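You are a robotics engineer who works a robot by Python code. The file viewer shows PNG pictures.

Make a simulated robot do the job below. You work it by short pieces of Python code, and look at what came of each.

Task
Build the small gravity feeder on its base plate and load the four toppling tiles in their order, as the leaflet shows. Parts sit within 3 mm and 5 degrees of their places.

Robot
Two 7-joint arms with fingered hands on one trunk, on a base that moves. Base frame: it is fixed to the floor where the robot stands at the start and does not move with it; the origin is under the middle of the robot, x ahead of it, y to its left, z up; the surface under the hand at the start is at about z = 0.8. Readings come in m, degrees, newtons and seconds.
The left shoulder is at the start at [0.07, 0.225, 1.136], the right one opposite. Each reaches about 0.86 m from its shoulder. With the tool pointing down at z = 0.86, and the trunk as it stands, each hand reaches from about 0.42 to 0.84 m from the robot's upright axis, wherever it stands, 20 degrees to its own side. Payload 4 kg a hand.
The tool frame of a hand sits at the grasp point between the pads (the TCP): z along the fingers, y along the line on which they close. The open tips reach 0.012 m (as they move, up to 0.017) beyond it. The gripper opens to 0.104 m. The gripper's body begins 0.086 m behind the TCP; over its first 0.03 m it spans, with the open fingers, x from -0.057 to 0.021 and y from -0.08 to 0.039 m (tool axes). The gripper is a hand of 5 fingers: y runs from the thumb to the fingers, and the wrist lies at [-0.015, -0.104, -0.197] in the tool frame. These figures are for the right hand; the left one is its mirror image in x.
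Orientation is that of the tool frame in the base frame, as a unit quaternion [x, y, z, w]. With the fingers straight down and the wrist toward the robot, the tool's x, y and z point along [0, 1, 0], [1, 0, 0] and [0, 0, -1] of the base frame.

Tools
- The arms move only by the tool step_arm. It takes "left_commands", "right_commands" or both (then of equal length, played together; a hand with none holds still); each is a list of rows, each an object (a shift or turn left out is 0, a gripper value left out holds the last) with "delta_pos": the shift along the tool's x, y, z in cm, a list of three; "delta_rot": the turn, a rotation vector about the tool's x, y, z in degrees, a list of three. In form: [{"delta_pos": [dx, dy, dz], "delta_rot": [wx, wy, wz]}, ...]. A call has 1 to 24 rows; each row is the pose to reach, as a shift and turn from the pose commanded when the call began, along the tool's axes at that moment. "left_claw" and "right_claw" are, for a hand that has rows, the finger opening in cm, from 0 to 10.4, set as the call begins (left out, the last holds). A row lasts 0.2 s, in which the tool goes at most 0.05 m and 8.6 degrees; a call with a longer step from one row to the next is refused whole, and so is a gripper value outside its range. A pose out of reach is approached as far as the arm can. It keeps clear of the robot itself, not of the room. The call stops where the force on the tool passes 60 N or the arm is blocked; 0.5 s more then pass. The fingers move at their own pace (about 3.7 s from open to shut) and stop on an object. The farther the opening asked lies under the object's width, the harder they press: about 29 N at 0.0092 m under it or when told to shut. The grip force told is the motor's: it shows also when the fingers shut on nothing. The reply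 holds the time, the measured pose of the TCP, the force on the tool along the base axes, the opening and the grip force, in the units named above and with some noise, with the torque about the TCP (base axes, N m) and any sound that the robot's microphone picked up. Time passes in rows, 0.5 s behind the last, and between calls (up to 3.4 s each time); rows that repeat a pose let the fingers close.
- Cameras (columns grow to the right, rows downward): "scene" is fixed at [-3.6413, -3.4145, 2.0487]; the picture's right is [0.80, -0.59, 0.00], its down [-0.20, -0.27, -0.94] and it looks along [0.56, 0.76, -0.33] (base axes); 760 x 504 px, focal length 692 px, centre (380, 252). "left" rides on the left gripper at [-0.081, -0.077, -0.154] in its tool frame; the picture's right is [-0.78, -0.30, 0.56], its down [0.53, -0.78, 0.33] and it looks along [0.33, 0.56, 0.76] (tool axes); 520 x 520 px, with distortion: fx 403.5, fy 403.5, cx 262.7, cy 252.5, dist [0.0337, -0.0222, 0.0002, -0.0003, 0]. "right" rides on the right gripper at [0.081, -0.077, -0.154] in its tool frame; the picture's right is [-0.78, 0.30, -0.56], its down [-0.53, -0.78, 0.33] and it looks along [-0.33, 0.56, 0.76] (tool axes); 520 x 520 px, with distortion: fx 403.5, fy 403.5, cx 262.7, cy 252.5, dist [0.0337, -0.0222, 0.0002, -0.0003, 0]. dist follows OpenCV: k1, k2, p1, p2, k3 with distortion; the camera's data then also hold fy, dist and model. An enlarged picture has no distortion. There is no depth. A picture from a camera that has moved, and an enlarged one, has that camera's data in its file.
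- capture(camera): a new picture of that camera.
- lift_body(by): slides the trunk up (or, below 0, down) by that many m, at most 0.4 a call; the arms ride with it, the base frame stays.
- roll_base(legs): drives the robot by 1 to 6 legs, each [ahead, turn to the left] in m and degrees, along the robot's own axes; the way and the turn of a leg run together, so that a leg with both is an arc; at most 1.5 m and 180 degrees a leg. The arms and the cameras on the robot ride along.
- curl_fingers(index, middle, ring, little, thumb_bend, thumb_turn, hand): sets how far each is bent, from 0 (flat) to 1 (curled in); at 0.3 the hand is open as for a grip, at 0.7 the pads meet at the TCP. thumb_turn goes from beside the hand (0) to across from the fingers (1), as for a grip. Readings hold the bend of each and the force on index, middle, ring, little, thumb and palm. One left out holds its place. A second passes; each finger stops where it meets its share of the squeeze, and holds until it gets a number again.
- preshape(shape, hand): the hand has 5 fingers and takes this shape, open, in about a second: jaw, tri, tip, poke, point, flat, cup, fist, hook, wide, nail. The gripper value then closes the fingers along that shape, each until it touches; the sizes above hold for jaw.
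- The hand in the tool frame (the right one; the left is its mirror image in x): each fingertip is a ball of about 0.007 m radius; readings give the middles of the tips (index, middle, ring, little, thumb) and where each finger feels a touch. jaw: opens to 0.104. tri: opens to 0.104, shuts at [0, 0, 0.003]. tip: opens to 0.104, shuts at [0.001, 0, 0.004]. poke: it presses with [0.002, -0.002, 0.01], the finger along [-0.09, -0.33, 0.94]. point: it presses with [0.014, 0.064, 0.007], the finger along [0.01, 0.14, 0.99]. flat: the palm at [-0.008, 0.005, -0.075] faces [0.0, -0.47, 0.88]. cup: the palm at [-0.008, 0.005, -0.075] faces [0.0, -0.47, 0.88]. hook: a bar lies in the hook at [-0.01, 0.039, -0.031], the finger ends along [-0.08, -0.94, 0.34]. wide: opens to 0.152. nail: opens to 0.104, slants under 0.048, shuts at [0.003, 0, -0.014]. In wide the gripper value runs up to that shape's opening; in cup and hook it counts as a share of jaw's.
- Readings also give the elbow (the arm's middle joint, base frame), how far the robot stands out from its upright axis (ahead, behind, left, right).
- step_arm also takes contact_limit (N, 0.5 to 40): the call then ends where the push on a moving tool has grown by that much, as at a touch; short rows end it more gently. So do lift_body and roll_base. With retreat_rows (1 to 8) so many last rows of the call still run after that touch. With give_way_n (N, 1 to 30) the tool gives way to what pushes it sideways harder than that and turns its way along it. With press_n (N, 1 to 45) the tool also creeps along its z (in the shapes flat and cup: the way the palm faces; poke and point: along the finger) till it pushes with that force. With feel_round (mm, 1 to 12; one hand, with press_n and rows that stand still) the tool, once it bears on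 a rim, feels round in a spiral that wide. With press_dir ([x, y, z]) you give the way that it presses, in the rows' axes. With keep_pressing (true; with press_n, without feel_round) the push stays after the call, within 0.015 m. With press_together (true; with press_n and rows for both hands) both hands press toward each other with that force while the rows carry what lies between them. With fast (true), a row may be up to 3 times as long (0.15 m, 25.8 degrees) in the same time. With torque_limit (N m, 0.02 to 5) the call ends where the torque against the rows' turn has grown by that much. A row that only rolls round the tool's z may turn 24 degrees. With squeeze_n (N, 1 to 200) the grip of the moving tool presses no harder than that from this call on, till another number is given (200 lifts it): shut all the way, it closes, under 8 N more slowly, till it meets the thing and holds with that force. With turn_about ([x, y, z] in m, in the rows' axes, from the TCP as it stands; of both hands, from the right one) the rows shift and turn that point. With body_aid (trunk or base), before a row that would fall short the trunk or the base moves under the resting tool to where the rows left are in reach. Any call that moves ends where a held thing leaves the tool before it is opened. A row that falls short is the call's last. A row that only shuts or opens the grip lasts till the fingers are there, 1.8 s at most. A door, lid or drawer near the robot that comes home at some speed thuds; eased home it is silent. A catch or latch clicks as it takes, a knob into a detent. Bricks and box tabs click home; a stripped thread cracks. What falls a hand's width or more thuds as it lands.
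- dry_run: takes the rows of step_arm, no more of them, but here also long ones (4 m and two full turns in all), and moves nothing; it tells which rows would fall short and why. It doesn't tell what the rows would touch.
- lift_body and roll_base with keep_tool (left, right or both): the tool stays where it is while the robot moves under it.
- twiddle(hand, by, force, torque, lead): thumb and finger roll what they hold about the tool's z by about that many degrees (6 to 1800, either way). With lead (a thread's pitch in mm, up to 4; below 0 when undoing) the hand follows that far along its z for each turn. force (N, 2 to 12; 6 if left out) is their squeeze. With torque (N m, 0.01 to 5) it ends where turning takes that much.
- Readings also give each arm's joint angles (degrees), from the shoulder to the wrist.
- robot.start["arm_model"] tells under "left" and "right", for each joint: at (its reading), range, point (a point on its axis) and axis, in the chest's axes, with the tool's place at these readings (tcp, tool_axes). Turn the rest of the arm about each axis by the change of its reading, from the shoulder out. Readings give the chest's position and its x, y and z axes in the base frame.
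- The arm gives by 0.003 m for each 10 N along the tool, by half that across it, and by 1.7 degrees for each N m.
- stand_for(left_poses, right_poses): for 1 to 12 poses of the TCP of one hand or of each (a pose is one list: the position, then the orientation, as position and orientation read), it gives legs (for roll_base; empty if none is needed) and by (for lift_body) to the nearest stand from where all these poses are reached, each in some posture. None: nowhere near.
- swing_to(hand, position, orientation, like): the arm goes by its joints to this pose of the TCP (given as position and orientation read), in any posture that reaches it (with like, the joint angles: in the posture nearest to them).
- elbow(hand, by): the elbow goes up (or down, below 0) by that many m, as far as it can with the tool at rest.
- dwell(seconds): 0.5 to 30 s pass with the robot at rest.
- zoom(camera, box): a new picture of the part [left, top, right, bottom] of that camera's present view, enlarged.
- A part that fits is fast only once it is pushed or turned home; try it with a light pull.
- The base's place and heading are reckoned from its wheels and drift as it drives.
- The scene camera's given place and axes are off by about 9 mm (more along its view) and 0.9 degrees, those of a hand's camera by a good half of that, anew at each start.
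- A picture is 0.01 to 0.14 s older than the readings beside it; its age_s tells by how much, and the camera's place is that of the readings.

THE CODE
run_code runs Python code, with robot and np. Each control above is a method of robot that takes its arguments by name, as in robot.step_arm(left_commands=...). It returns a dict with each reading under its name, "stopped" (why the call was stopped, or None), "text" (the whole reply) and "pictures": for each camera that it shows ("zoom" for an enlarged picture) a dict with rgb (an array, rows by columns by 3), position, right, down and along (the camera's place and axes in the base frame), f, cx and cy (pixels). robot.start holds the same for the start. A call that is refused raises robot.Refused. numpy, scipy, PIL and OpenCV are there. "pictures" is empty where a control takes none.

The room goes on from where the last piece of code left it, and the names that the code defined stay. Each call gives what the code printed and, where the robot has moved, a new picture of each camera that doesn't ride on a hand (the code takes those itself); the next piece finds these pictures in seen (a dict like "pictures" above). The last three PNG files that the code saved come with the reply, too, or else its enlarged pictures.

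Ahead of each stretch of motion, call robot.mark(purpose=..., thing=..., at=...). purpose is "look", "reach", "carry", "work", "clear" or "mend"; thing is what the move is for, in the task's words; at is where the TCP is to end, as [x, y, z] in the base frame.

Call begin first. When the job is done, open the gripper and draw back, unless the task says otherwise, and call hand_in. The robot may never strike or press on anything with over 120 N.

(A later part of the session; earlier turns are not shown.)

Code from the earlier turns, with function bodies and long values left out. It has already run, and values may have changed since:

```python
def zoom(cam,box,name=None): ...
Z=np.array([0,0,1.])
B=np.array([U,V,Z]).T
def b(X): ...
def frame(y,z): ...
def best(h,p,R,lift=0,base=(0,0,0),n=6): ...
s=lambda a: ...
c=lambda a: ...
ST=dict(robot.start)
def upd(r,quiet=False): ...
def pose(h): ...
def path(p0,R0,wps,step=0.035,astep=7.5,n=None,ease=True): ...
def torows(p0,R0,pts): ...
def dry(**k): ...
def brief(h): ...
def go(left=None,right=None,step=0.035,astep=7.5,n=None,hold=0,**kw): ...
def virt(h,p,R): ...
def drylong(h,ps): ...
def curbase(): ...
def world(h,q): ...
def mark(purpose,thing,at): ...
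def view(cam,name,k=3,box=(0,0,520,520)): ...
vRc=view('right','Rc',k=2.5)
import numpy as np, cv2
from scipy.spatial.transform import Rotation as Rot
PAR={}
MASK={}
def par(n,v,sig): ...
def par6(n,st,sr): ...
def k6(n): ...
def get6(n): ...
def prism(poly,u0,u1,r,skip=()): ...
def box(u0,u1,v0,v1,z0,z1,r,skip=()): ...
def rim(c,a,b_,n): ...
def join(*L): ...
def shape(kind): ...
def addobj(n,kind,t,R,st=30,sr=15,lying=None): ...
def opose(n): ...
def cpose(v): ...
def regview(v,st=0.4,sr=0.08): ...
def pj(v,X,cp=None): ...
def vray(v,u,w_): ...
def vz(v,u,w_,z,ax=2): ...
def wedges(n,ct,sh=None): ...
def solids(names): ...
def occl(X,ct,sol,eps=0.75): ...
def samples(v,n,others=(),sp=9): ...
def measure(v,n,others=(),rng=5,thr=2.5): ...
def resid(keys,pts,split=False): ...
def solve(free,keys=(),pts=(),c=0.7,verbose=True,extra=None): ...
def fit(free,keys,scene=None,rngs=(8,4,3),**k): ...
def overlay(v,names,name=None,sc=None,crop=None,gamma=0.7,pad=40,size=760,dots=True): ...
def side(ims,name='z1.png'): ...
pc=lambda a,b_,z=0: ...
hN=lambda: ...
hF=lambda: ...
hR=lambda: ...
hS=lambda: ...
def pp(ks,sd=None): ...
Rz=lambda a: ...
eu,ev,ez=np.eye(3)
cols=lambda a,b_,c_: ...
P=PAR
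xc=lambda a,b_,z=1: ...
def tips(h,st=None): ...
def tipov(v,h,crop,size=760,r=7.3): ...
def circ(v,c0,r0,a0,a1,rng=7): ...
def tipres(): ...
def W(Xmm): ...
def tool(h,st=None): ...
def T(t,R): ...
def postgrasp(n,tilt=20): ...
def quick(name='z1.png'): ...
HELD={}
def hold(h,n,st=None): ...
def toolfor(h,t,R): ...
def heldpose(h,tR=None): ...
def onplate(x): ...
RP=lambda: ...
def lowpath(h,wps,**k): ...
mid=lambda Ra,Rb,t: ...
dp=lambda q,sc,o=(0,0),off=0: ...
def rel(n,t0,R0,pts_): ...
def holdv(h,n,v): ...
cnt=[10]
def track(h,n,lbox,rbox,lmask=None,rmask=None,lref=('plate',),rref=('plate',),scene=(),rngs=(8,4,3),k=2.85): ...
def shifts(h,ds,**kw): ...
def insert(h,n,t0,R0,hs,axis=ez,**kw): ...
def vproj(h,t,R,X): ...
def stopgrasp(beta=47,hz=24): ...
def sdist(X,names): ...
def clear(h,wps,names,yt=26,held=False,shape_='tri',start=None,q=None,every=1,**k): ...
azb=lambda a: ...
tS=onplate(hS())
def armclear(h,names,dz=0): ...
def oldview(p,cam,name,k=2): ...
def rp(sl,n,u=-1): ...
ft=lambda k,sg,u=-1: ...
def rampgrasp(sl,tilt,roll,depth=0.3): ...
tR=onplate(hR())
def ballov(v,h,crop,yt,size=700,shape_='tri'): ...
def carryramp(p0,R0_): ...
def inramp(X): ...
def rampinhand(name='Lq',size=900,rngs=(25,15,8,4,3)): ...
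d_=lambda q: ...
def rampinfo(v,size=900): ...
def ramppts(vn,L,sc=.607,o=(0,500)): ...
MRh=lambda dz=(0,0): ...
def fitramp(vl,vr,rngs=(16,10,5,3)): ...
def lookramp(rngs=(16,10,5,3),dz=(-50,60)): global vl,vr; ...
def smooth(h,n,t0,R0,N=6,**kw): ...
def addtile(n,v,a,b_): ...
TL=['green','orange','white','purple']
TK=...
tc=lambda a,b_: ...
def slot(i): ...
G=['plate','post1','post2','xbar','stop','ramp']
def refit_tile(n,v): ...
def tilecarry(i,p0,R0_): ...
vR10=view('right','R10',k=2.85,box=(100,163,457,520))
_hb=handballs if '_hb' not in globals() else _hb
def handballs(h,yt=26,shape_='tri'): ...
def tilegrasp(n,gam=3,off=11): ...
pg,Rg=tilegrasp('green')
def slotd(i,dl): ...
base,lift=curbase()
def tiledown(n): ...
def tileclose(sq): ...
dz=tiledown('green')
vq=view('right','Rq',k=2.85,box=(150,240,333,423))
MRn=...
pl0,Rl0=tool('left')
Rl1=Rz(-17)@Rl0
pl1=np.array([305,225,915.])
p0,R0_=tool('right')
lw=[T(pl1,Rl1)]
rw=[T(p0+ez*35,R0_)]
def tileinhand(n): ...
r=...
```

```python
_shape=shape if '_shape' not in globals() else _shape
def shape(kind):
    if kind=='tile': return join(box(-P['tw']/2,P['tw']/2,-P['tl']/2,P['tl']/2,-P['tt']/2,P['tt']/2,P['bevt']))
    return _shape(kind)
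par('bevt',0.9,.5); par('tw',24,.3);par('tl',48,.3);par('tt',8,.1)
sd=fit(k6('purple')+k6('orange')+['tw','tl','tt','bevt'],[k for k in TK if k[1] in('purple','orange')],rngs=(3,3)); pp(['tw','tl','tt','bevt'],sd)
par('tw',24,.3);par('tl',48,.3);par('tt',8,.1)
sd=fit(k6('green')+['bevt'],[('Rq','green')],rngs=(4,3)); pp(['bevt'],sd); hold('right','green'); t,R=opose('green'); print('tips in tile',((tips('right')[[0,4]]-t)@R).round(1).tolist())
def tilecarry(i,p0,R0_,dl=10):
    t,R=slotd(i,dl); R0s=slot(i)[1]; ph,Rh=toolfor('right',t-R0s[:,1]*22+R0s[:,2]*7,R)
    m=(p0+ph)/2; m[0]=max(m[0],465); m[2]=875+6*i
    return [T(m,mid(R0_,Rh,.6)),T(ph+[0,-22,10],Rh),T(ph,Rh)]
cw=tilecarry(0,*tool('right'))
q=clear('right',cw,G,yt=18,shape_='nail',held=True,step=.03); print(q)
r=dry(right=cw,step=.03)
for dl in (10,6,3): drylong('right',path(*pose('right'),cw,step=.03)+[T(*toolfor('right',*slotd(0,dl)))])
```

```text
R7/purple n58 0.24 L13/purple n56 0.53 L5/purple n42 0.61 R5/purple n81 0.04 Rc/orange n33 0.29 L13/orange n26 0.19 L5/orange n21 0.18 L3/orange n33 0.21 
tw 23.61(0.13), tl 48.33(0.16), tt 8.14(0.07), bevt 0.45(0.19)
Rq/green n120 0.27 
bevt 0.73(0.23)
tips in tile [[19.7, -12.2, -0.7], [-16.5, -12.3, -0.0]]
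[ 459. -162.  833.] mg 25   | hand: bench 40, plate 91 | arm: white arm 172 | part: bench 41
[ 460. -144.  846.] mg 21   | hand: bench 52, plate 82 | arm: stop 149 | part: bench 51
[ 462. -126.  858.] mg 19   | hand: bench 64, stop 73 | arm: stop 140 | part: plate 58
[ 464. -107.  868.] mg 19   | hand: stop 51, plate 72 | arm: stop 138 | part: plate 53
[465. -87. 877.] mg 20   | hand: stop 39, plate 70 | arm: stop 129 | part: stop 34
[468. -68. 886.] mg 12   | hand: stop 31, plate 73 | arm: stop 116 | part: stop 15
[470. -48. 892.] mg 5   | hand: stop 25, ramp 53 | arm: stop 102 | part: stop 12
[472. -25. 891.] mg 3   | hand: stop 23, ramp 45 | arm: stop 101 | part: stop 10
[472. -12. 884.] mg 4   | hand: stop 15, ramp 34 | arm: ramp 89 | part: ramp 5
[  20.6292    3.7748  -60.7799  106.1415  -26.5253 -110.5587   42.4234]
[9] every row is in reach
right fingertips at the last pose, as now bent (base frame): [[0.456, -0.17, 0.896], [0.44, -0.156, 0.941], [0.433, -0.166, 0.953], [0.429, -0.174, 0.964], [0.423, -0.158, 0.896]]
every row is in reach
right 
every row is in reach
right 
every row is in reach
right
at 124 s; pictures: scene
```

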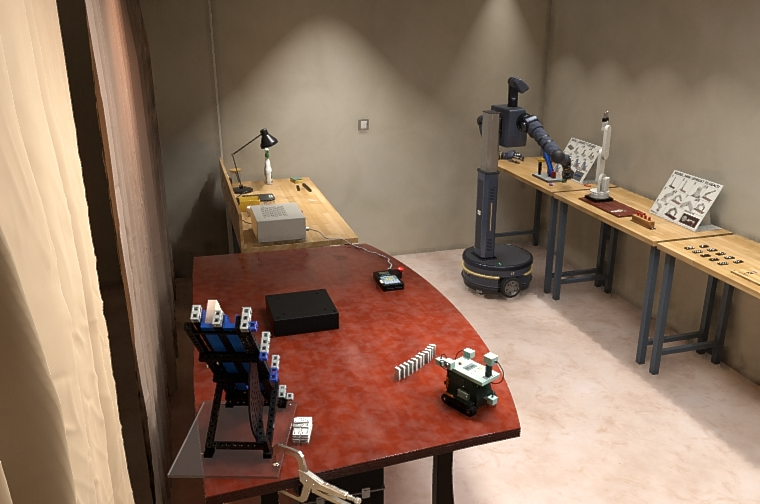

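```python
r=go(right=cw,step=.03); print(r.get('right_touch'))
addobj('green','tile',*heldpose('right'),st=4,sr=8)
LBX=(290,110,490,310)
vl=view('left','La2',k=5,box=LBX); regview(vl,st=.8,sr=.2)
vr=view('right','Ra3',k=2.85,box=(0,100,357,457)); regview(vr,st=.8,sr=.2); MASK['Ra3']=MRn
side([overlay(vl,G+['green'],crop=(1450,550,2450,1550)),overlay(vr,G+['green'],crop=(0,285,1022,1307))])
```

```text
right t 125.9 pos(b) [ 0.4701 -0.0131  0.8835] F(b) [-0.1  0.1 -0.8] T [ 0.01 -0.04  0.  ] w 0.0195 grip 14.6 ff [12.0, 0.1, 0.0, 0.0, 12.0, 0.0] 
  q [25.3, 6.5, -65.8, 106.7, -20.3, -112.9, 47.9] elbow [ 0.271 -0.229  0.981] chest z 1.2743
  err mm [-1.4 -1.  -0. ] deg [0.02 0.11 0.41]
right joints allow a turn about the tool's z of: [20.0, -250.0]
[[-0.0006, 0.0114, -0.0103], None, None, None, [0.0005, -0.013, -0.0099]]
at 126 s; pictures: scene, z1.png
```

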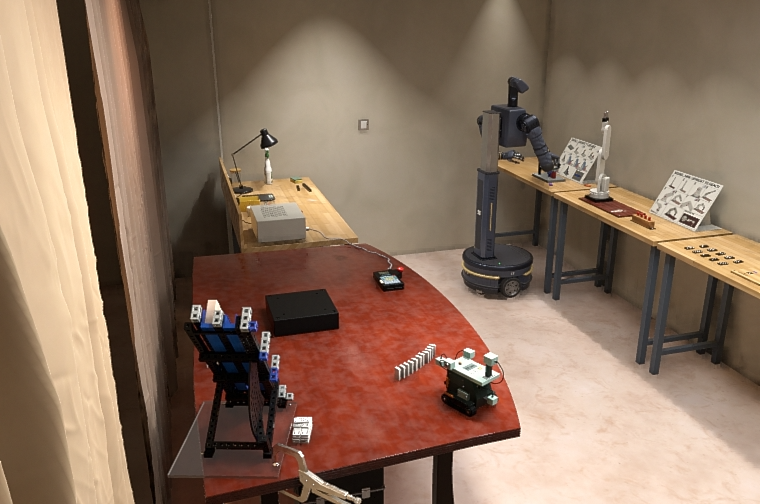

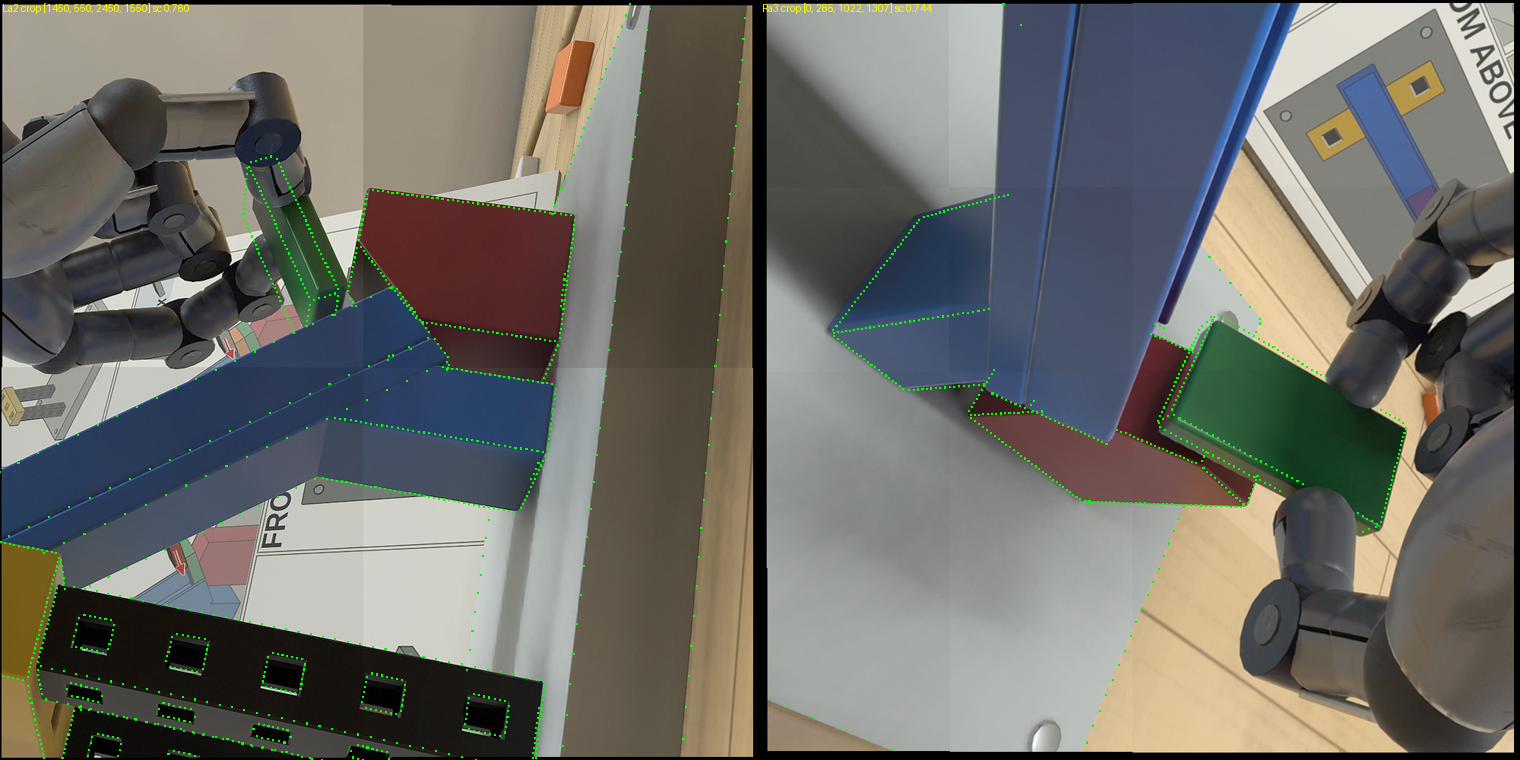

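```python
def automask(v,h='right',yt=18,shape_='nail',sel=None):
    t,R=tool(h,v['st']); Hb=handballs(h,yt,shape_); ct,cR=cpose(v); out=[]
    for i in (sel or range(0,len(Hb),6)):
        Q=[]
        for x in (Hb[i],Hb[i+5]):
            X=t+R@x[:3]; d=(X-ct)@cR[:,2]
            if d<40: Q=[];break
            q=pj(v,X)[0]; r_=(x[3]+1.2)*v['f']/d; Q+=[q+r_*np.array([c(a),s(a)]) for a in range(0,360,30)]
        if Q: out.append(cv2.convexHull(np.array(Q,np.float32))[:,0])
    return out
def slotrel(n,i):
    t,R=opose(n); t0,R0=slot(i); f_=lambda x:((t+R@np.array(x,float)-t0-R0@np.array(x,float))@R0*[1,-1,1]).round(2)
    print(n,'rot(u,-n,t)',np.degrees(Rot.from_matrix(R0.T@R).as_rotvec()).round(2),' [u,n,t] inner',f_((0,24,-4)),'mid',f_((0,0,0)),'outer',f_((0,-24,-4)))
def fittile(n,i,vl,vr,done=(),rngs=(12,6,4,3),yt=18):
    a,b_=vl['name'],vr['name']; S=G+[n,*done]; MASK[a]=automask(vl,yt=yt,sel=(48,54,60))
    KA=[(a,x) for x in('plate','stop','ramp','post1')]; KB=[(b_,x) for x in('plate','stop','ramp')]
    fit(k6(a),KA,scene=S,rngs=(12,6,3)); fit(k6(b_),KB,scene=S,rngs=(14,8,4,3))
    sd=fit(k6(n),[(a,n),(b_,n)],scene=S,rngs=rngs); pp(k6(n),sd); slotrel(n,i)
    side([overlay(vl,S,crop=(1650,650,2150,1150),size=600),overlay(vr,S,crop=(330,560,950,1180),size=600)]); return KA,KB
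KA,KB=fittile('green',0,vl,vr)
addobj('ramp','ramp',tR,RP(),st=[.4,.4,.1],sr=[.1,.3,.4]); addobj('stop','stop',tS,RP(),st=[.3,.3,.1],sr=[.1,.1,1.5])
fit(k6('ramp')+k6('stop')+k6('La2')+k6('Ra3'),KA+KB,scene=G+['green'],rngs=(5,3)); rel('ramp',tR,RP(),[(0,0,0),(0,92,120)]); rel('stop',tS,RP(),[(0,0,0)])
fittile('green',0,vl,vr);
t,R=opose('green'); print('tips in tile',((tips('right')[[0,4]]-t)@R).round(1).tolist())
```

```text
La2/plate n99 0.30 La2/stop n96 0.26 La2/ramp n148 0.39 La2/post1 n238 0.59 
Ra3/plate n29 0.05 Ra3/stop n71 0.33 Ra3/ramp n90 0.59 
La2/green n11 0.35 Ra3/green n116 0.34 
green.0 -0.13(0.10), green.1 -2.09(0.14), green.2 -0.95(0.12), green.3 -0.36(0.29), green.4 1.12(0.40), green.5 -0.70(0.30)
green rot(u,-n,t) [9.65 1.17 0.46]  [u,n,t] inner [-1.83 24.32 10.19] mid [-1.6  24.65  6.11] outer [-1.53 23.63  2.14]
La2/plate n98 0.33 La2/stop n101 0.24 La2/ramp n145 0.40 La2/post1 n239 0.59 Ra3/plate n33 0.13 Ra3/stop n84 0.25 Ra3/ramp n90 0.42 
ramp rot err deg [ 0.04  0.18 -0.16] ('at', (0, 0, 0), array([0.06, 0.09, 0.07])) ('at', (0, 92, 120), array([0.71, 0.  , 0.14]))
stop rot err deg [ 0.02 -0.05  1.4 ] ('at', (0, 0, 0), array([-0.17, -0.16,  0.15]))
La2/plate n100 0.38 La2/stop n101 0.26 La2/ramp n145 0.36 La2/post1 n239 0.58 
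Ra3/plate n33 0.11 Ra3/stop n90 0.25 Ra3/ramp n90 0.41 
La2/green n54 0.17 Ra3/green n95 0.58 
green.0 0.50(0.06), green.1 -3.28(0.06), green.2 -2.14(0.05), green.3 1.00(0.23), green.4 -0.87(0.23), green.5 1.41(0.24)
green rot(u,-n,t) [11.03 -1.83  0.8 ]  [u,n,t] inner [-1.32 24.42  9.25] mid [-1.03 24.74  4.59] outer [-0.5  23.53  0.08]
tips in tile [[19.1, -10.6, 2.4], [-17.1, -10.3, 4.1]]
at 126 s; pictures: z1.png
```

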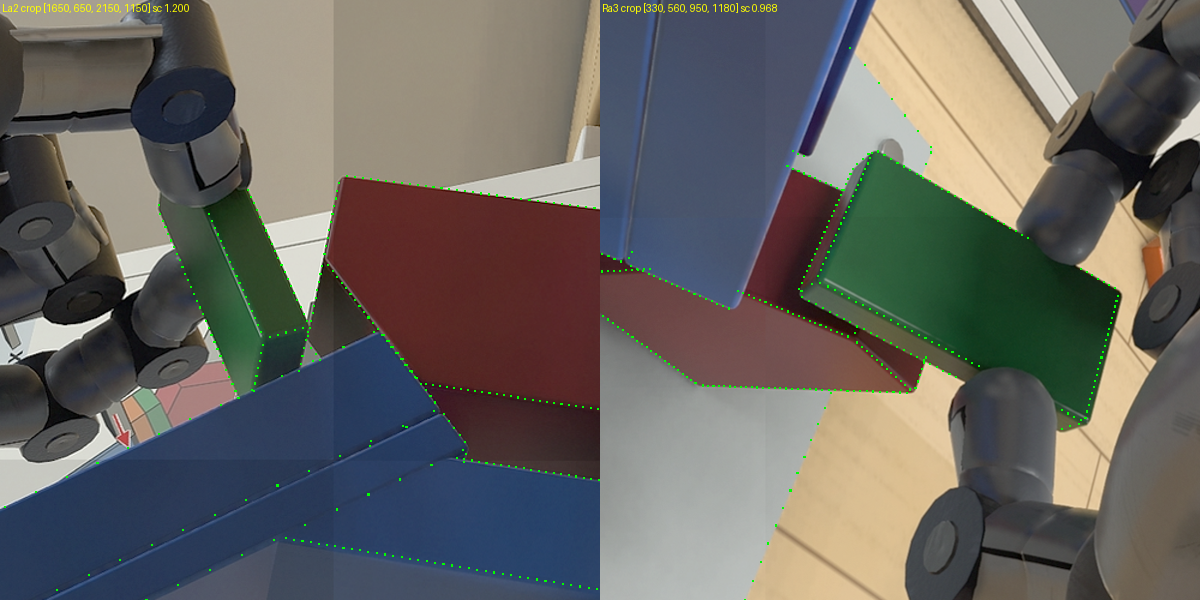

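```python
def tilein(n,i,dl=5,**kw):
    hold('right',n); Rs=slot(i)[1]; pts_=[]
    for nn,tt,d in [(22,5,dl+3),(18.5,4,dl+2),(14,3.3,dl+1),(9.5,2.8,dl),(5,2.3,dl),(2.2,1.7,dl),(0.9,1,dl),(0.4,0.3,dl)]:
        t,R=slotd(i,d); pts_.append(T(*toolfor('right',t-Rs[:,1]*nn+Rs[:,2]*tt,R)))
    Hb=handballs('right',22,'nail'); pt,Rt=1000*b(pts_[-1][0]),B.T@pts_[-1][1]; print({n_:round((d-Hb[:,3]).min()) for n_,d in sdist(Hb[:,:3]@Rt.T+pt,G).items()})
    r=drylong('right',pts_)
    if not r['text'].startswith('every'): return False
    r=upd(robot.step_arm(right_commands=torows(*pose('right'),pts_),contact_limit=2.5)); brief('right'); print('short by',(tool('right')[0]-pt).round(1)); return True
def looktile(n,i,done=(),held=True,**k):
    global vl,vr
    cnt[0]+=1; addobj(n,'tile',*(heldpose('right') if held else slot(i)),st=3,sr=4)
    vl=view('left','L%d'%cnt[0],k=5,box=LBX); regview(vl,st=.8,sr=.2)
    for j in range(6): PAR['%s.%d'%(vl['name'],j)]=0
    vr=view('right','R%d'%cnt[0],k=2.85,box=(0,100,357,457)); regview(vr,st=.8,sr=.2); MASK[vr['name']]=MRn
    fittile(n,i,vl,vr,done,**k)
if tilein('green',0): looktile('green',0)
```

```text
{'plate': 51, 'post1': 24, 'post2': 71, 'xbar': 11, 'stop': 1, 'ramp': 8, 'bench': 71, 'leaflet': 114, 'white arm': 536}
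every row is in reach
right 
right t 127.7 pos(b) [0.4702 0.0022 0.8684] F(b) [ 0.3 -0.8  0.3] T [-0.02 -0.02  0.02] w 0.0195 grip 14.2 ff [12.2, 0.0, 0.1, 0.0, 12.1, 0.0] 
  q [24.8, 0.3, -66.3, 96.8, -25.4, -114.1, 45.9] elbow [ 0.272 -0.195  0.978] chest z 1.2751
short by [-0.5 -0.6  1.1]
L26/plate n100 0.36 L26/stop n88 0.22 L26/ramp n161 0.26 L26/post1 n241 0.63 
R26/plate n21 0.36 R26/stop n57 0.58 R26/ramp n87 0.58 
L26/green n20 0.18 R26/green n46 0.14 
green.0 0.51(0.09), green.1 0.09(0.11), green.2 -0.44(0.11), green.3 0.86(0.59), green.4 -0.07(0.41), green.5 1.10(0.47)
green rot(u,-n,t) [ 5.66 -0.47  0.75]  [u,n,t] inner [-0.2   1.31  3.78] mid [0.09 1.58 1.4 ] outer [ 0.45  1.07 -0.95]
at 128 s; pictures: scene, z1.png
```

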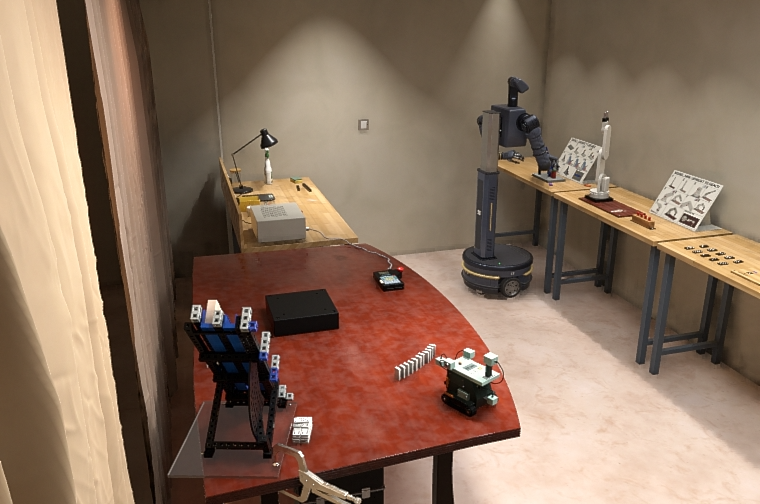

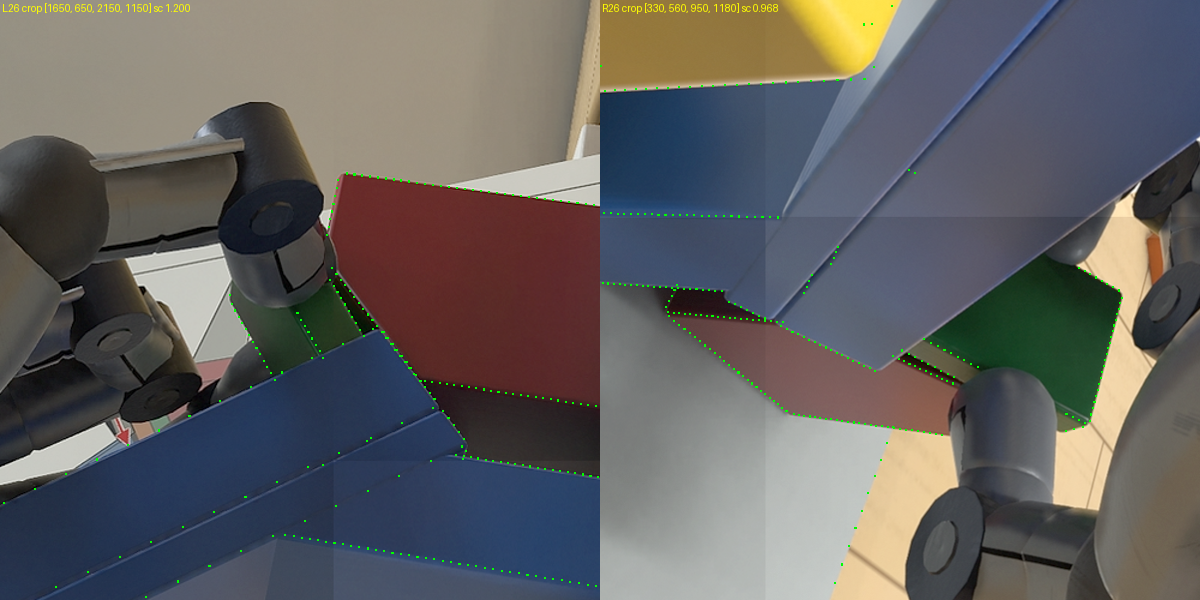

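```python
def tilerelease(n,push=0.7):
    Rs=slot(0)[1]; mark('clear',n+' tile',W(tool('right')[0]+[0,-25,35]))
    return shifts('right',[Rs[:,1]*push]*2,right_claw=3.4)
def tonext(n):
    pg,Rg=tilegrasp(n); p0,R0_=tool('right'); m=(p0+pg)/2; m[0]=max(min(m[0],520),455); m[1]=min(m[1],-70)-(30 if pg[0]>550 else 0); m[2]=885 if pg[0]>550 else 895
    rw=[T(p0+[0,-18,28],mid(R0_,Rg,.06)),T(m,mid(R0_,Rg,.6))]+([T([625,-240,855],mid(R0_,Rg,.9))] if pg[0]>680 else [])+[T(pg+ez*28,Rg)]
    q=clear('right',rw,G+[x for x in TL if x!=n],yt=24,shape_='nail',every=2); clear('right',[T(pg,Rg)],G+[x for x in TL if x!=n],yt=24,shape_='nail',start=rw[-1],q=q)
    return rw,pg,Rg,drylong('right',path(*pose('right'),rw)+[T(pg,Rg)])['text'].startswith('every')
r=tilerelease('green'); looktile('green',0,held=False,yt=25,rngs=(6,4,3))
rw,pg,Rg,ok=tonext('orange')
```

```text
right t 129.4 pos(b) [0.4694 0.0029 0.8673] F(b) [0.  0.9 0.6] T [-0.   -0.02 -0.02] w 0.0341 grip 0.1 ff [0.0, 0.0, 0.0, 0.1, 0.0, 0.1] 
  q [24.8, 0.1, -66.3, 96.6, -25.4, -113.9, 46.0] elbow [ 0.27  -0.193  0.978] chest z 1.2751
  moved [-0.8  0.8 -1.1] meanF None
L27/plate n98 0.35 L27/stop n85 0.38 L27/ramp n155 0.40 L27/post1 n241 0.67 
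R27/plate n20 0.21 R27/stop n55 0.48 R27/ramp n74 0.54 
L27/green n27 0.24 R27/green n36 0.27 
green.0 0.35(0.09), green.1 -0.31(0.10), green.2 -0.30(0.08), green.3 -0.29(0.50), green.4 -2.22(0.40), green.5 2.88(0.50)
green rot(u,-n,t) [-0.27 -3.55  0.78]  [u,n,t] inner [ 0.28  0.06 -0.54] mid [ 0.36  0.04 -0.42] outer [ 0.92  0.06 -0.29]
[468.  -6. 886.] mg 0   | hand: green 8, stop 18 | arm: ramp 71
[483. -52. 894.] mg 11   | hand: stop 26, green 44 | arm: stop 106
[ 507. -109.  889.] mg 24   | hand: stop 54, plate 86 | arm: stop 137
[ 535. -159.  879.] mg 30   | hand: leaflet 75, bench 84 | arm: stop 167
[ 586. -196.  850.] mg 49   | hand: leaflet 23, bench 56 | arm: white arm 158
[ 634. -218.  821.] mg 56   | hand: leaflet 11, bench 28 | arm: white arm 145
[ 634. -218.  793.] mg 57   | hand: bench 0, leaflet 11 | arm: bench 147
every row is in reach
right
at 129 s; pictures: scene, z1.png
```

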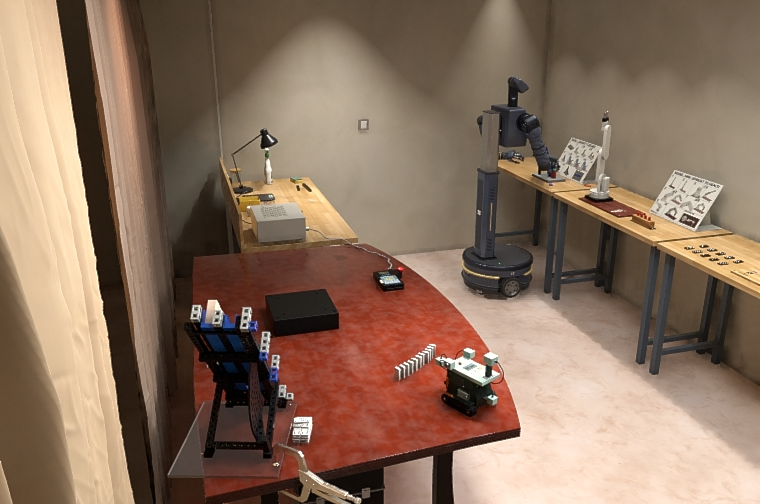

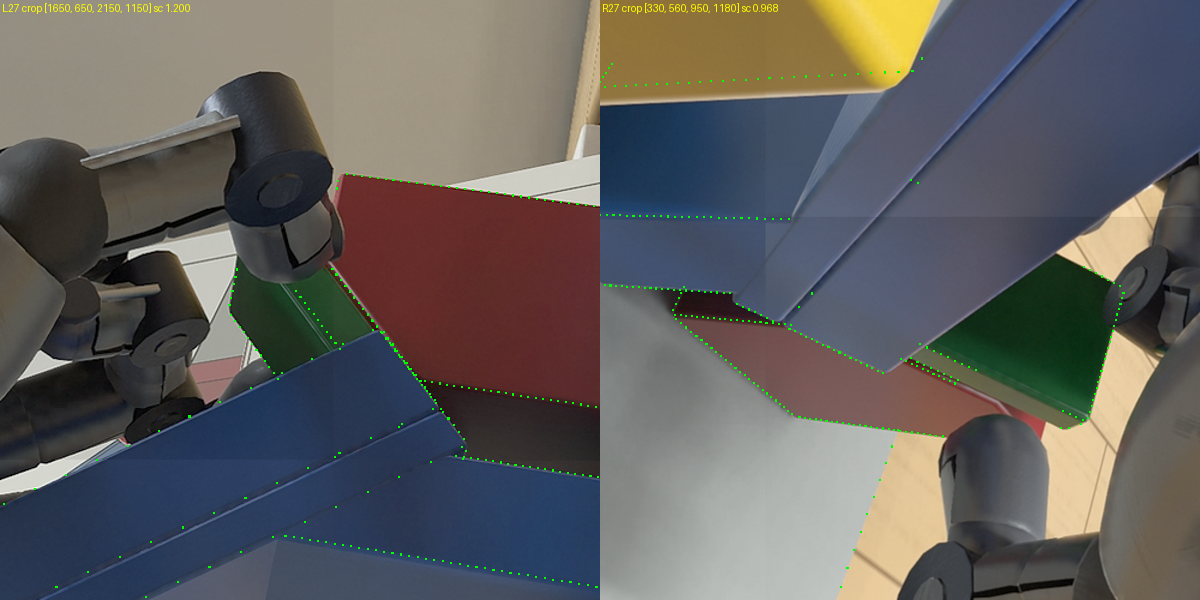

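```python
print('leaflet corner',vz(vRc,(661.5-520)*2.5,318*2.5,804))
o,d=vray(vRc,(790-520)*2.5,243*2.5); nL=np.array([-.871,0,.491]); print('edge',o+d*((np.array([610,0,803])-o)@nL)/(d@nL))
addobj('green','tile',*slot(0),st=2,sr=3)
rw=rw[:2]+[T([595,-218,850],mid(tool('right')[1],Rg,.9))]+rw[2:]
clear('right',rw,G,yt=24,shape_='nail',every=2); r=dry(right=rw)
def lookpick(n):
    v=view('right','Rp'+n,k=2.85,box=(0,100,357,457)); regview(v,st=.6,sr=.15); MASK[v['name']]=MASK['R10']+[dp([(345,250),(380,200),(450,230),(410,305),(350,300)],.870,(380,460))]
    addobj(n,'tile',*opose(n),st=3,sr=3,lying=lambda:P['tt']/2); fit(k6(n),[(v['name'],n)],rngs=(20,14,8,4,3)); pp(k6(n))
    overlay(v,[n],'z1.png',crop=(200,400,1022,1222),size=600)
if r['text'].startswith('every'):
    mark('reach','orange tile',W(pg)); go(right=rw); lookpick('orange')
```

```text
leaflet corner [ 609.6943 -147.9094  804.    ]
edge [ 716.5251 -162.6032  991.9682]
[468.  -6. 885.] mg 0   | hand: stop 17, ramp 26 | arm: ramp 69
[482. -47. 894.] mg 10   | hand: stop 26, ramp 55 | arm: stop 107
[503. -99. 890.] mg 24   | hand: stop 52, plate 83 | arm: stop 135
[ 528. -152.  882.] mg 28   | hand: leaflet 82, bench 87 | arm: stop 162
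[ 572. -204.  863.] mg 43   | hand: leaflet 41, bench 69 | arm: white arm 160
[ 620. -220.  832.] mg 56   | hand: leaflet 13, bench 39 | arm: white arm 142
[ 634. -218.  821.] mg 56   | hand: leaflet 11, bench 28 | arm: white arm 146
[12] every row is in reach
right fingertips at the last pose, as now bent (base frame): [[0.542, -0.407, 0.834], [0.526, -0.433, 0.867], [0.532, -0.449, 0.875], [0.536, -0.459, 0.881], [0.5, -0.434, 0.836]]
right t 132.4 pos(b) [ 0.6365 -0.2162  0.8211] F(b) [-0.5 -0.5 -0.3] T [0.03 0.   0.  ] w 0.0341 grip 0.1 ff [0.0, 0.0, 0.1, 0.0, 0.0, 0.1] 
  q [34.0, 36.8, -38.6, 71.4, 74.4, -57.0, -42.7] elbow [ 0.295 -0.397  1.057] chest z 1.2751
  err mm [ 2.6  2.  -0.2] deg [ 0.15 -0.13  0.19]
right joints allow a turn about the tool's z of: [190.0, -60.0]
Rporange/orange n112 0.52 
orange.0 -0.13, orange.1 -0.84, orange.2 -0.00, orange.3 0.00, orange.4 -0.00, orange.5 -0.12
at 132 s; pictures: scene, z1.png
```

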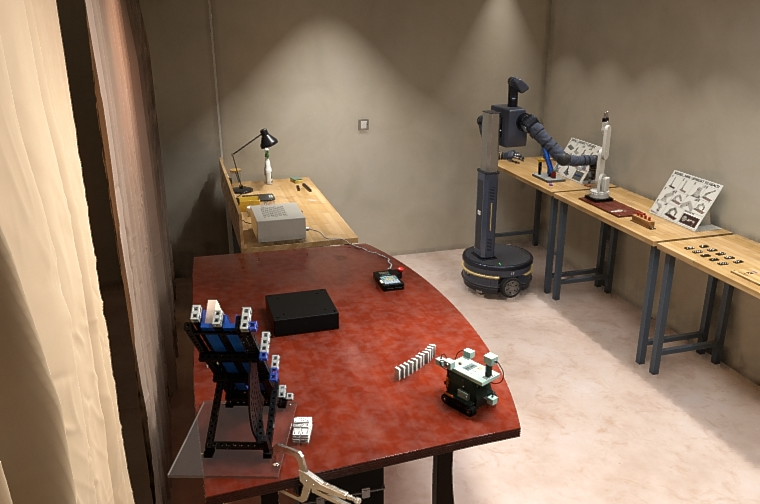

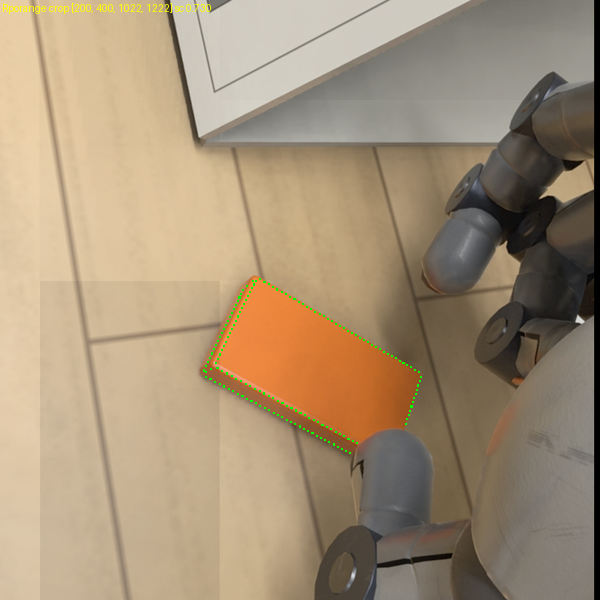

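```python
def tilegrip(n):
    dz=tiledown(n)
    if dz>3: return False
    tileclose(14)
    v=view('right','Rq',k=2.85,box=(150,240,333,423)); regview(v); MASK['Rq']=MRn
    addobj(n,'tile',*opose(n),st=3,sr=3,lying=lambda:P['tt']/2); fit(k6(n),[('Rq',n)],rngs=(18,12,8,4,3)); hold('right',n)
    t,R=opose(n); print('tips in tile',((tips('right')[[0,4]]-t)@R).round(1).tolist()); overlay(v,[n],'z1.png',size=450,crop=(427,684,948,1205))
    return 0.017<ST['right_width']<0.024 and ST['right_grip_force']>9
ok=tilegrip('orange'); print(ok)
def tilecarry(i,p0,R0_,dl=10):
    t,R=slotd(i,dl); R0s=slot(i)[1]; ph,Rh=toolfor('right',t-R0s[:,1]*22+R0s[:,2]*5,R)
    m=(p0+ph)/2; m[0]=max(min(m[0],520),460); m[1]-=(25 if p0[0]>550 else 0); m[2]=875+6*i
    return [T(p0+[-4*(p0[0]>550),0,25],R0_)]+([T([590,-228,848],mid(R0_,Rh,.12))] if p0[0]>550 else [])+[T(m,mid(R0_,Rh,.55)),T(ph+[0,-22,10],Rh),T(ph,Rh)]
cw=tilecarry(1,*tool('right')); q=clear('right',cw,G+['green'],yt=18,shape_='nail',held=True); r=dry(right=cw)
for dl in (10,7,5): drylong('right',path(*pose('right'),cw)+[T(*toolfor('right',*slotd(1,dl)))])
```

```text
STOPPED: stopped in row 11 (right hand): the force on the tool changed by as much as was asked; the commanded pose now lies on the row's line, as far along as the tool got
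right t 135.3 pos(b) [ 0.6336 -0.2191  0.793 ] F(b) [ 0.1 -0.3  1. ] T [ 0.03 -0.03  0.02] w 0.0342 grip 0.2 ff [0.6, 0.1, 0.0, 0.0, 0.1, 0.0] 
  q [32.6, 35.1, -38.5, 67.5, 74.7, -54.5, -46.1] elbow [ 0.291 -0.391  1.048] chest z 1.275
[-0.114  -0.0351 -0.3185] [0.0016, 0.024, -0.0141] [0.0019, -0.0257, -0.0144] [[0.0055, 0.0194, -0.007], None, None, None, None]
tips in tile [[23.9, -11.4, 3.3], [-25.8, -10.9, 3.5]]
right t 137.2 pos(b) [ 0.6331 -0.2196  0.7921] F(b) [-1.2 -0.9  3. ] T [ 0.03 -0.03  0.03] w 0.0197 grip 14.0 ff [14.0, 0.0, 0.0, 0.0, 14.0, 0.0] 
  q [32.6, 35.1, -38.4, 67.3, 74.8, -54.4, -46.4] elbow [ 0.291 -0.391  1.048] chest z 1.2748
[0.003, 0.0175, -0.0146] [0.002, -0.018, -0.0154] [[0.0, 0.0123, -0.0098], None, None, None, [-0.0006, -0.0131, -0.0101]]
[[ 641.9939 -204.4497  806.9061]
 [ 621.0532 -233.1379  807.5051]]
Rq/orange n94 0.49 
tips in tile [[16.9, -10.8, 3.0], [-18.6, -12.1, 3.6]]
True
[ 631. -220.  810.] mg 59   | hand: bench 17, leaflet 17 | arm: white arm 143 | part: bench 18
[ 610. -224.  836.] mg 60   | hand: leaflet 24, bench 42 | arm: white arm 134 | part: bench 42
[ 585. -227.  852.] mg 49   | hand: leaflet 43, bench 58 | arm: white arm 136 | part: bench 56
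[ 564. -208.  863.] mg 39   | hand: leaflet 52, bench 69 | arm: white arm 152 | part: bench 65
[ 542. -176.  872.] mg 31   | hand: leaflet 69, bench 78 | arm: stop 160 | part: bench 71
[ 523. -142.  880.] mg 26   | hand: stop 83, bench 85 | arm: stop 151 | part: bench 76
[ 507. -112.  887.] mg 24   | hand: stop 58, plate 89 | arm: stop 140 | part: stop 61
[492. -81. 895.] mg 14   | hand: stop 42, green 72 | arm: stop 125 | part: stop 30
[479. -51. 900.] mg 5   | hand: stop 33, green 45 | arm: stop 106 | part: green 16
[468. -21. 901.] mg 0   | hand: green 23, stop 33 | arm: ramp 101 | part: green 8
[469.  -5. 892.] mg 2   | hand: green 11, stop 24 | arm: ramp 83 | part: ramp 6
[11] every row is in reach
right fingertips at the last pose, as now bent (base frame): [[0.458, -0.162, 0.903], [0.442, -0.147, 0.945], [0.435, -0.156, 0.96], [0.432, -0.163, 0.969], [0.425, -0.15, 0.904]]
every row is in reach
right 
every row is in reach
right 
every row is in reach
right
at 137 s; pictures: scene, z1.png
```

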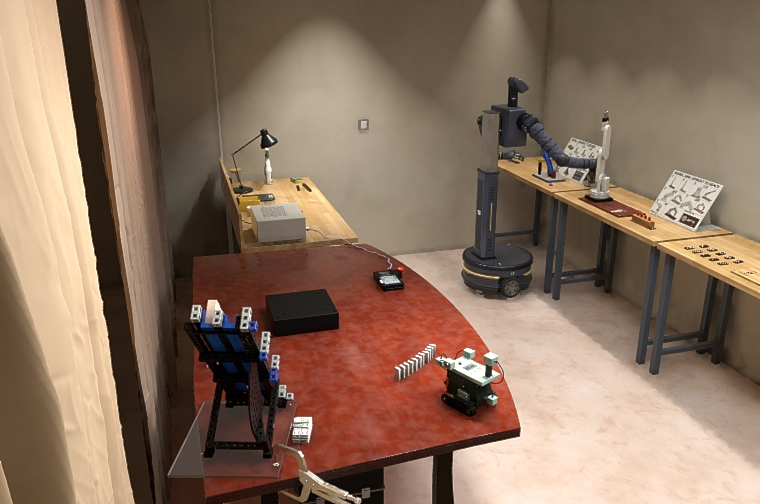

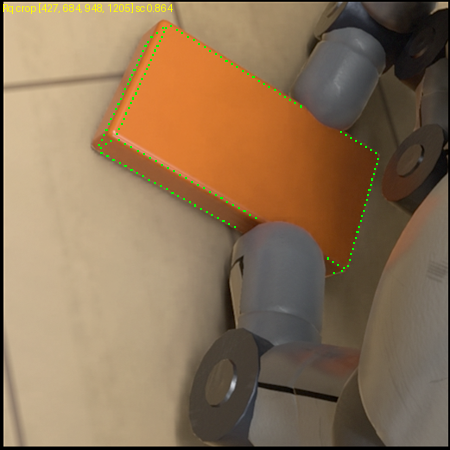

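```python
mark('carry','orange tile',W(toolfor('right',*slot(1))[0]))
cw[-2]=(cw[-2][0]+Z*0.003,cw[-2][1])
r=go(right=cw,step=.03); print(r.get('right_touch'))
if not r['stopped']: looktile('orange',1,['green'],rngs=(18,12,8,5,4,3))
```

```text
right t 140.3 pos(b) [ 0.4684 -0.0056  0.8911] F(b) [-0.3  0.4  0.3] T [-0.02 -0.01 -0.02] w 0.0189 grip 14.3 ff [12.3, 0.0, 0.1, 0.0, 12.3, 0.0] 
  q [22.1, 1.5, -61.6, 104.5, -26.8, -113.8, 40.5] elbow [ 0.256 -0.2    0.972] chest z 1.2755
  err mm [-0.8 -0.9 -1. ] deg [-0.18  0.23 -0.04]
right joints allow a turn about the tool's z of: [10.0, -220.0]
[[0.0011, 0.0118, -0.0104], None, None, None, [0.001, -0.0122, -0.0111]]
L28/plate n99 0.33 L28/stop n92 0.38 L28/ramp n146 0.40 L28/post1 n243 0.64 
R28/plate n33 0.31 R28/stop n77 0.49 R28/ramp n90 0.70 
L28/orange n53 0.31 R28/orange n90 0.37 
orange.0 -1.03(0.06), orange.1 -0.04(0.06), orange.2 -0.84(0.06), orange.3 -0.19(0.25), orange.4 0.31(0.24), orange.5 0.91(0.25)
orange rot(u,-n,t) [ 9.62 -0.06  1.03]  [u,n,t] inner [-2.19 22.24 11.07] mid [-1.76 22.57  7.  ] outer [-1.33 21.56  3.05]
at 140 s; pictures: scene, z1.png
```

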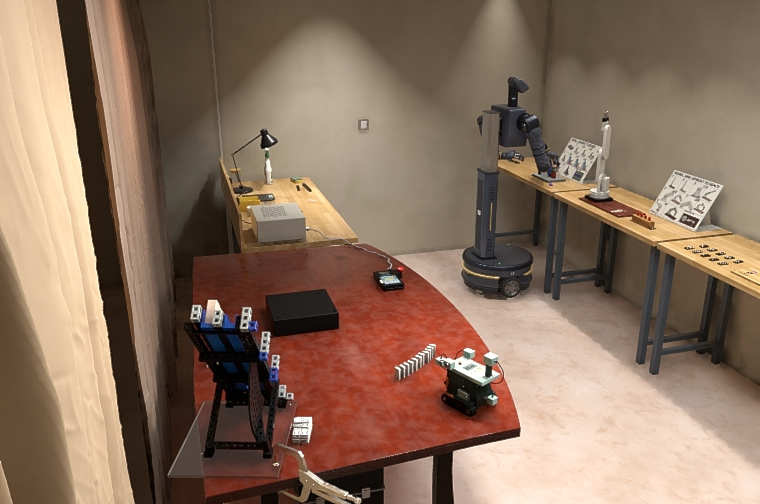

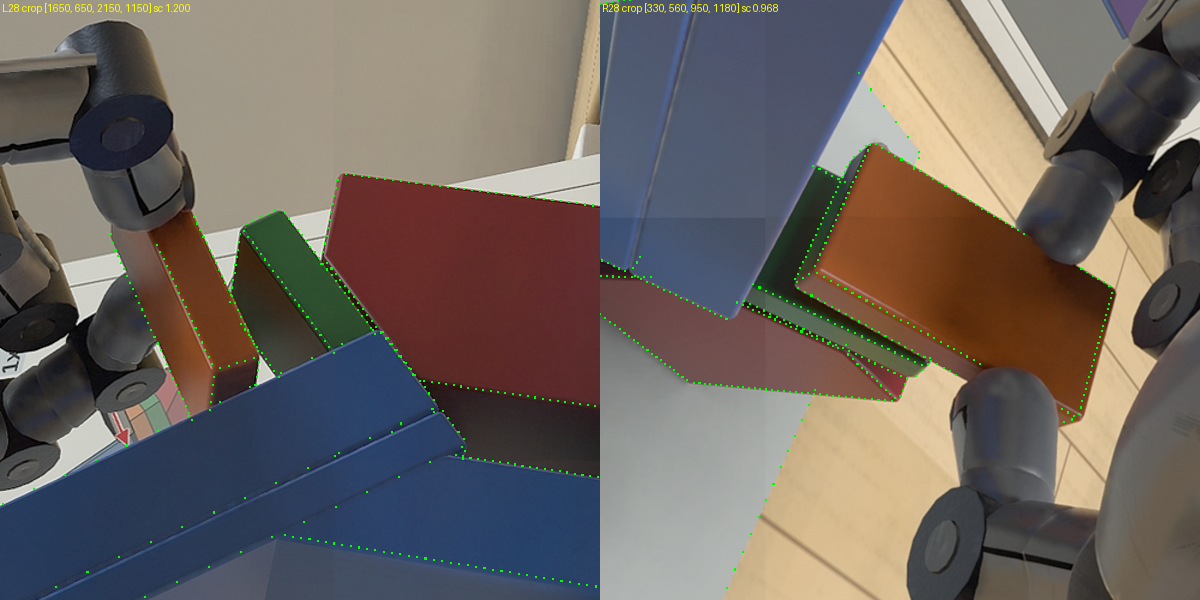

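```python
def tilefinish(n,i,done,dl=5):
    if not tilein(n,i,dl): return
    looktile(n,i,done); t,R=opose(n); t0,R0=slot(i); d=(t-t0)@R0
    if abs(d[0])<1.5 and -d[1]<3 and d[2]<5:
        tilerelease(n); looktile(n,i,done,held=False,yt=25,rngs=(6,4,3)); return True
if tilefinish('orange',1,['green']):
    addobj('orange','tile',*slot(1),st=2,sr=3); rw,pg,Rg,ok=tonext('white')
```

```text
{'plate': 58, 'post1': 30, 'post2': 66, 'xbar': 17, 'stop': 9, 'ramp': 8, 'bench': 78, 'leaflet': 118, 'white arm': 542}
every row is in reach
right 
right t 142.2 pos(b) [0.4697 0.0091 0.8749] F(b) [ 0.5  0.2 -0.5] T [-0.02  0.    0.03] w 0.0191 grip 13.8 ff [13.6, 0.0, 0.1, 0.0, 13.7, 0.0] 
  q [24.1, -1.4, -65.6, 96.7, -28.1, -114.3, 43.4] elbow [ 0.267 -0.183  0.978] chest z 1.275
short by [-0.3  1.2 -0.1]
L29/plate n98 0.36 L29/stop n92 0.44 L29/ramp n153 0.47 L29/post1 n242 0.65 
R29/plate n21 0.24 R29/stop n61 0.48 R29/ramp n73 0.75 
L29/orange n19 0.31 R29/orange n41 0.17 
orange.0 0.10(0.09), orange.1 -0.69(0.11), orange.2 0.31(0.15), orange.3 -0.65(0.83), orange.4 -1.40(0.45), orange.5 -0.60(0.63)
orange rot(u,-n,t) [ 4.61 -1.08 -1.43]  [u,n,t] inner [0.44 0.37 4.89] mid [-0.22  0.6   2.94] outer [-0.72  0.2   1.02]
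right t 143.9 pos(b) [0.4697 0.0092 0.8746] F(b) [-0.4  0.7  0.1] T [ 0.02 -0.02 -0.01] w 0.0333 grip 0.2 ff [0.0, 0.1, 0.0, 0.0, 0.0, 0.0] 
  q [24.0, -1.4, -65.5, 96.6, -28.1, -114.3, 43.4] elbow [ 0.267 -0.183  0.978] chest z 1.275
  moved [-0.   0.1 -0.3] meanF None
L30/plate n98 0.36 L30/stop n92 0.45 L30/ramp n151 0.41 L30/post1 n241 0.67 
R30/plate n21 0.26 R30/stop n61 0.50 R30/ramp n73 0.74 
L30/orange n24 0.33 R30/orange n38 0.17 
orange.0 0.43(0.10), orange.1 0.57(0.12), orange.2 0.25(0.15), orange.3 -0.26(0.92), orange.4 -0.47(0.44), orange.5 1.44(0.68)
orange rot(u,-n,t) [-0.26 -1.29  0.8 ]  [u,n,t] inner [ 0.18 -0.26  0.45] mid [ 0.42 -0.28  0.56] outer [ 0.84 -0.26  0.67]
[469.   1. 893.] mg 0   | hand: orange 9, green 14 | arm: ramp 66
[484. -48. 900.] mg 8   | hand: stop 32, green 42 | arm: stop 110
[ 510. -114.  890.] mg 21   | hand: stop 67, leaflet 93 | arm: stop 115
[ 539. -174.  879.] mg 27   | hand: leaflet 63, bench 85 | arm: bench 146
[ 590. -223.  866.] mg 39   | hand: leaflet 49, bench 72 | arm: bench 154
[ 641. -242.  849.] mg 51   | hand: bench 56, leaflet 62 | arm: bench 155
[ 705. -237.  827.] mg 47   | hand: bench 34, leaflet 58 | arm: leaflet 125
[ 722. -231.  821.] mg 45   | hand: bench 28, leaflet 54 | arm: leaflet 111
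[ 722. -231.  793.] mg 44   | hand: bench 0, leaflet 45 | arm: leaflet 103
every row is in reach
right
at 144 s; pictures: scene, z1.png
```

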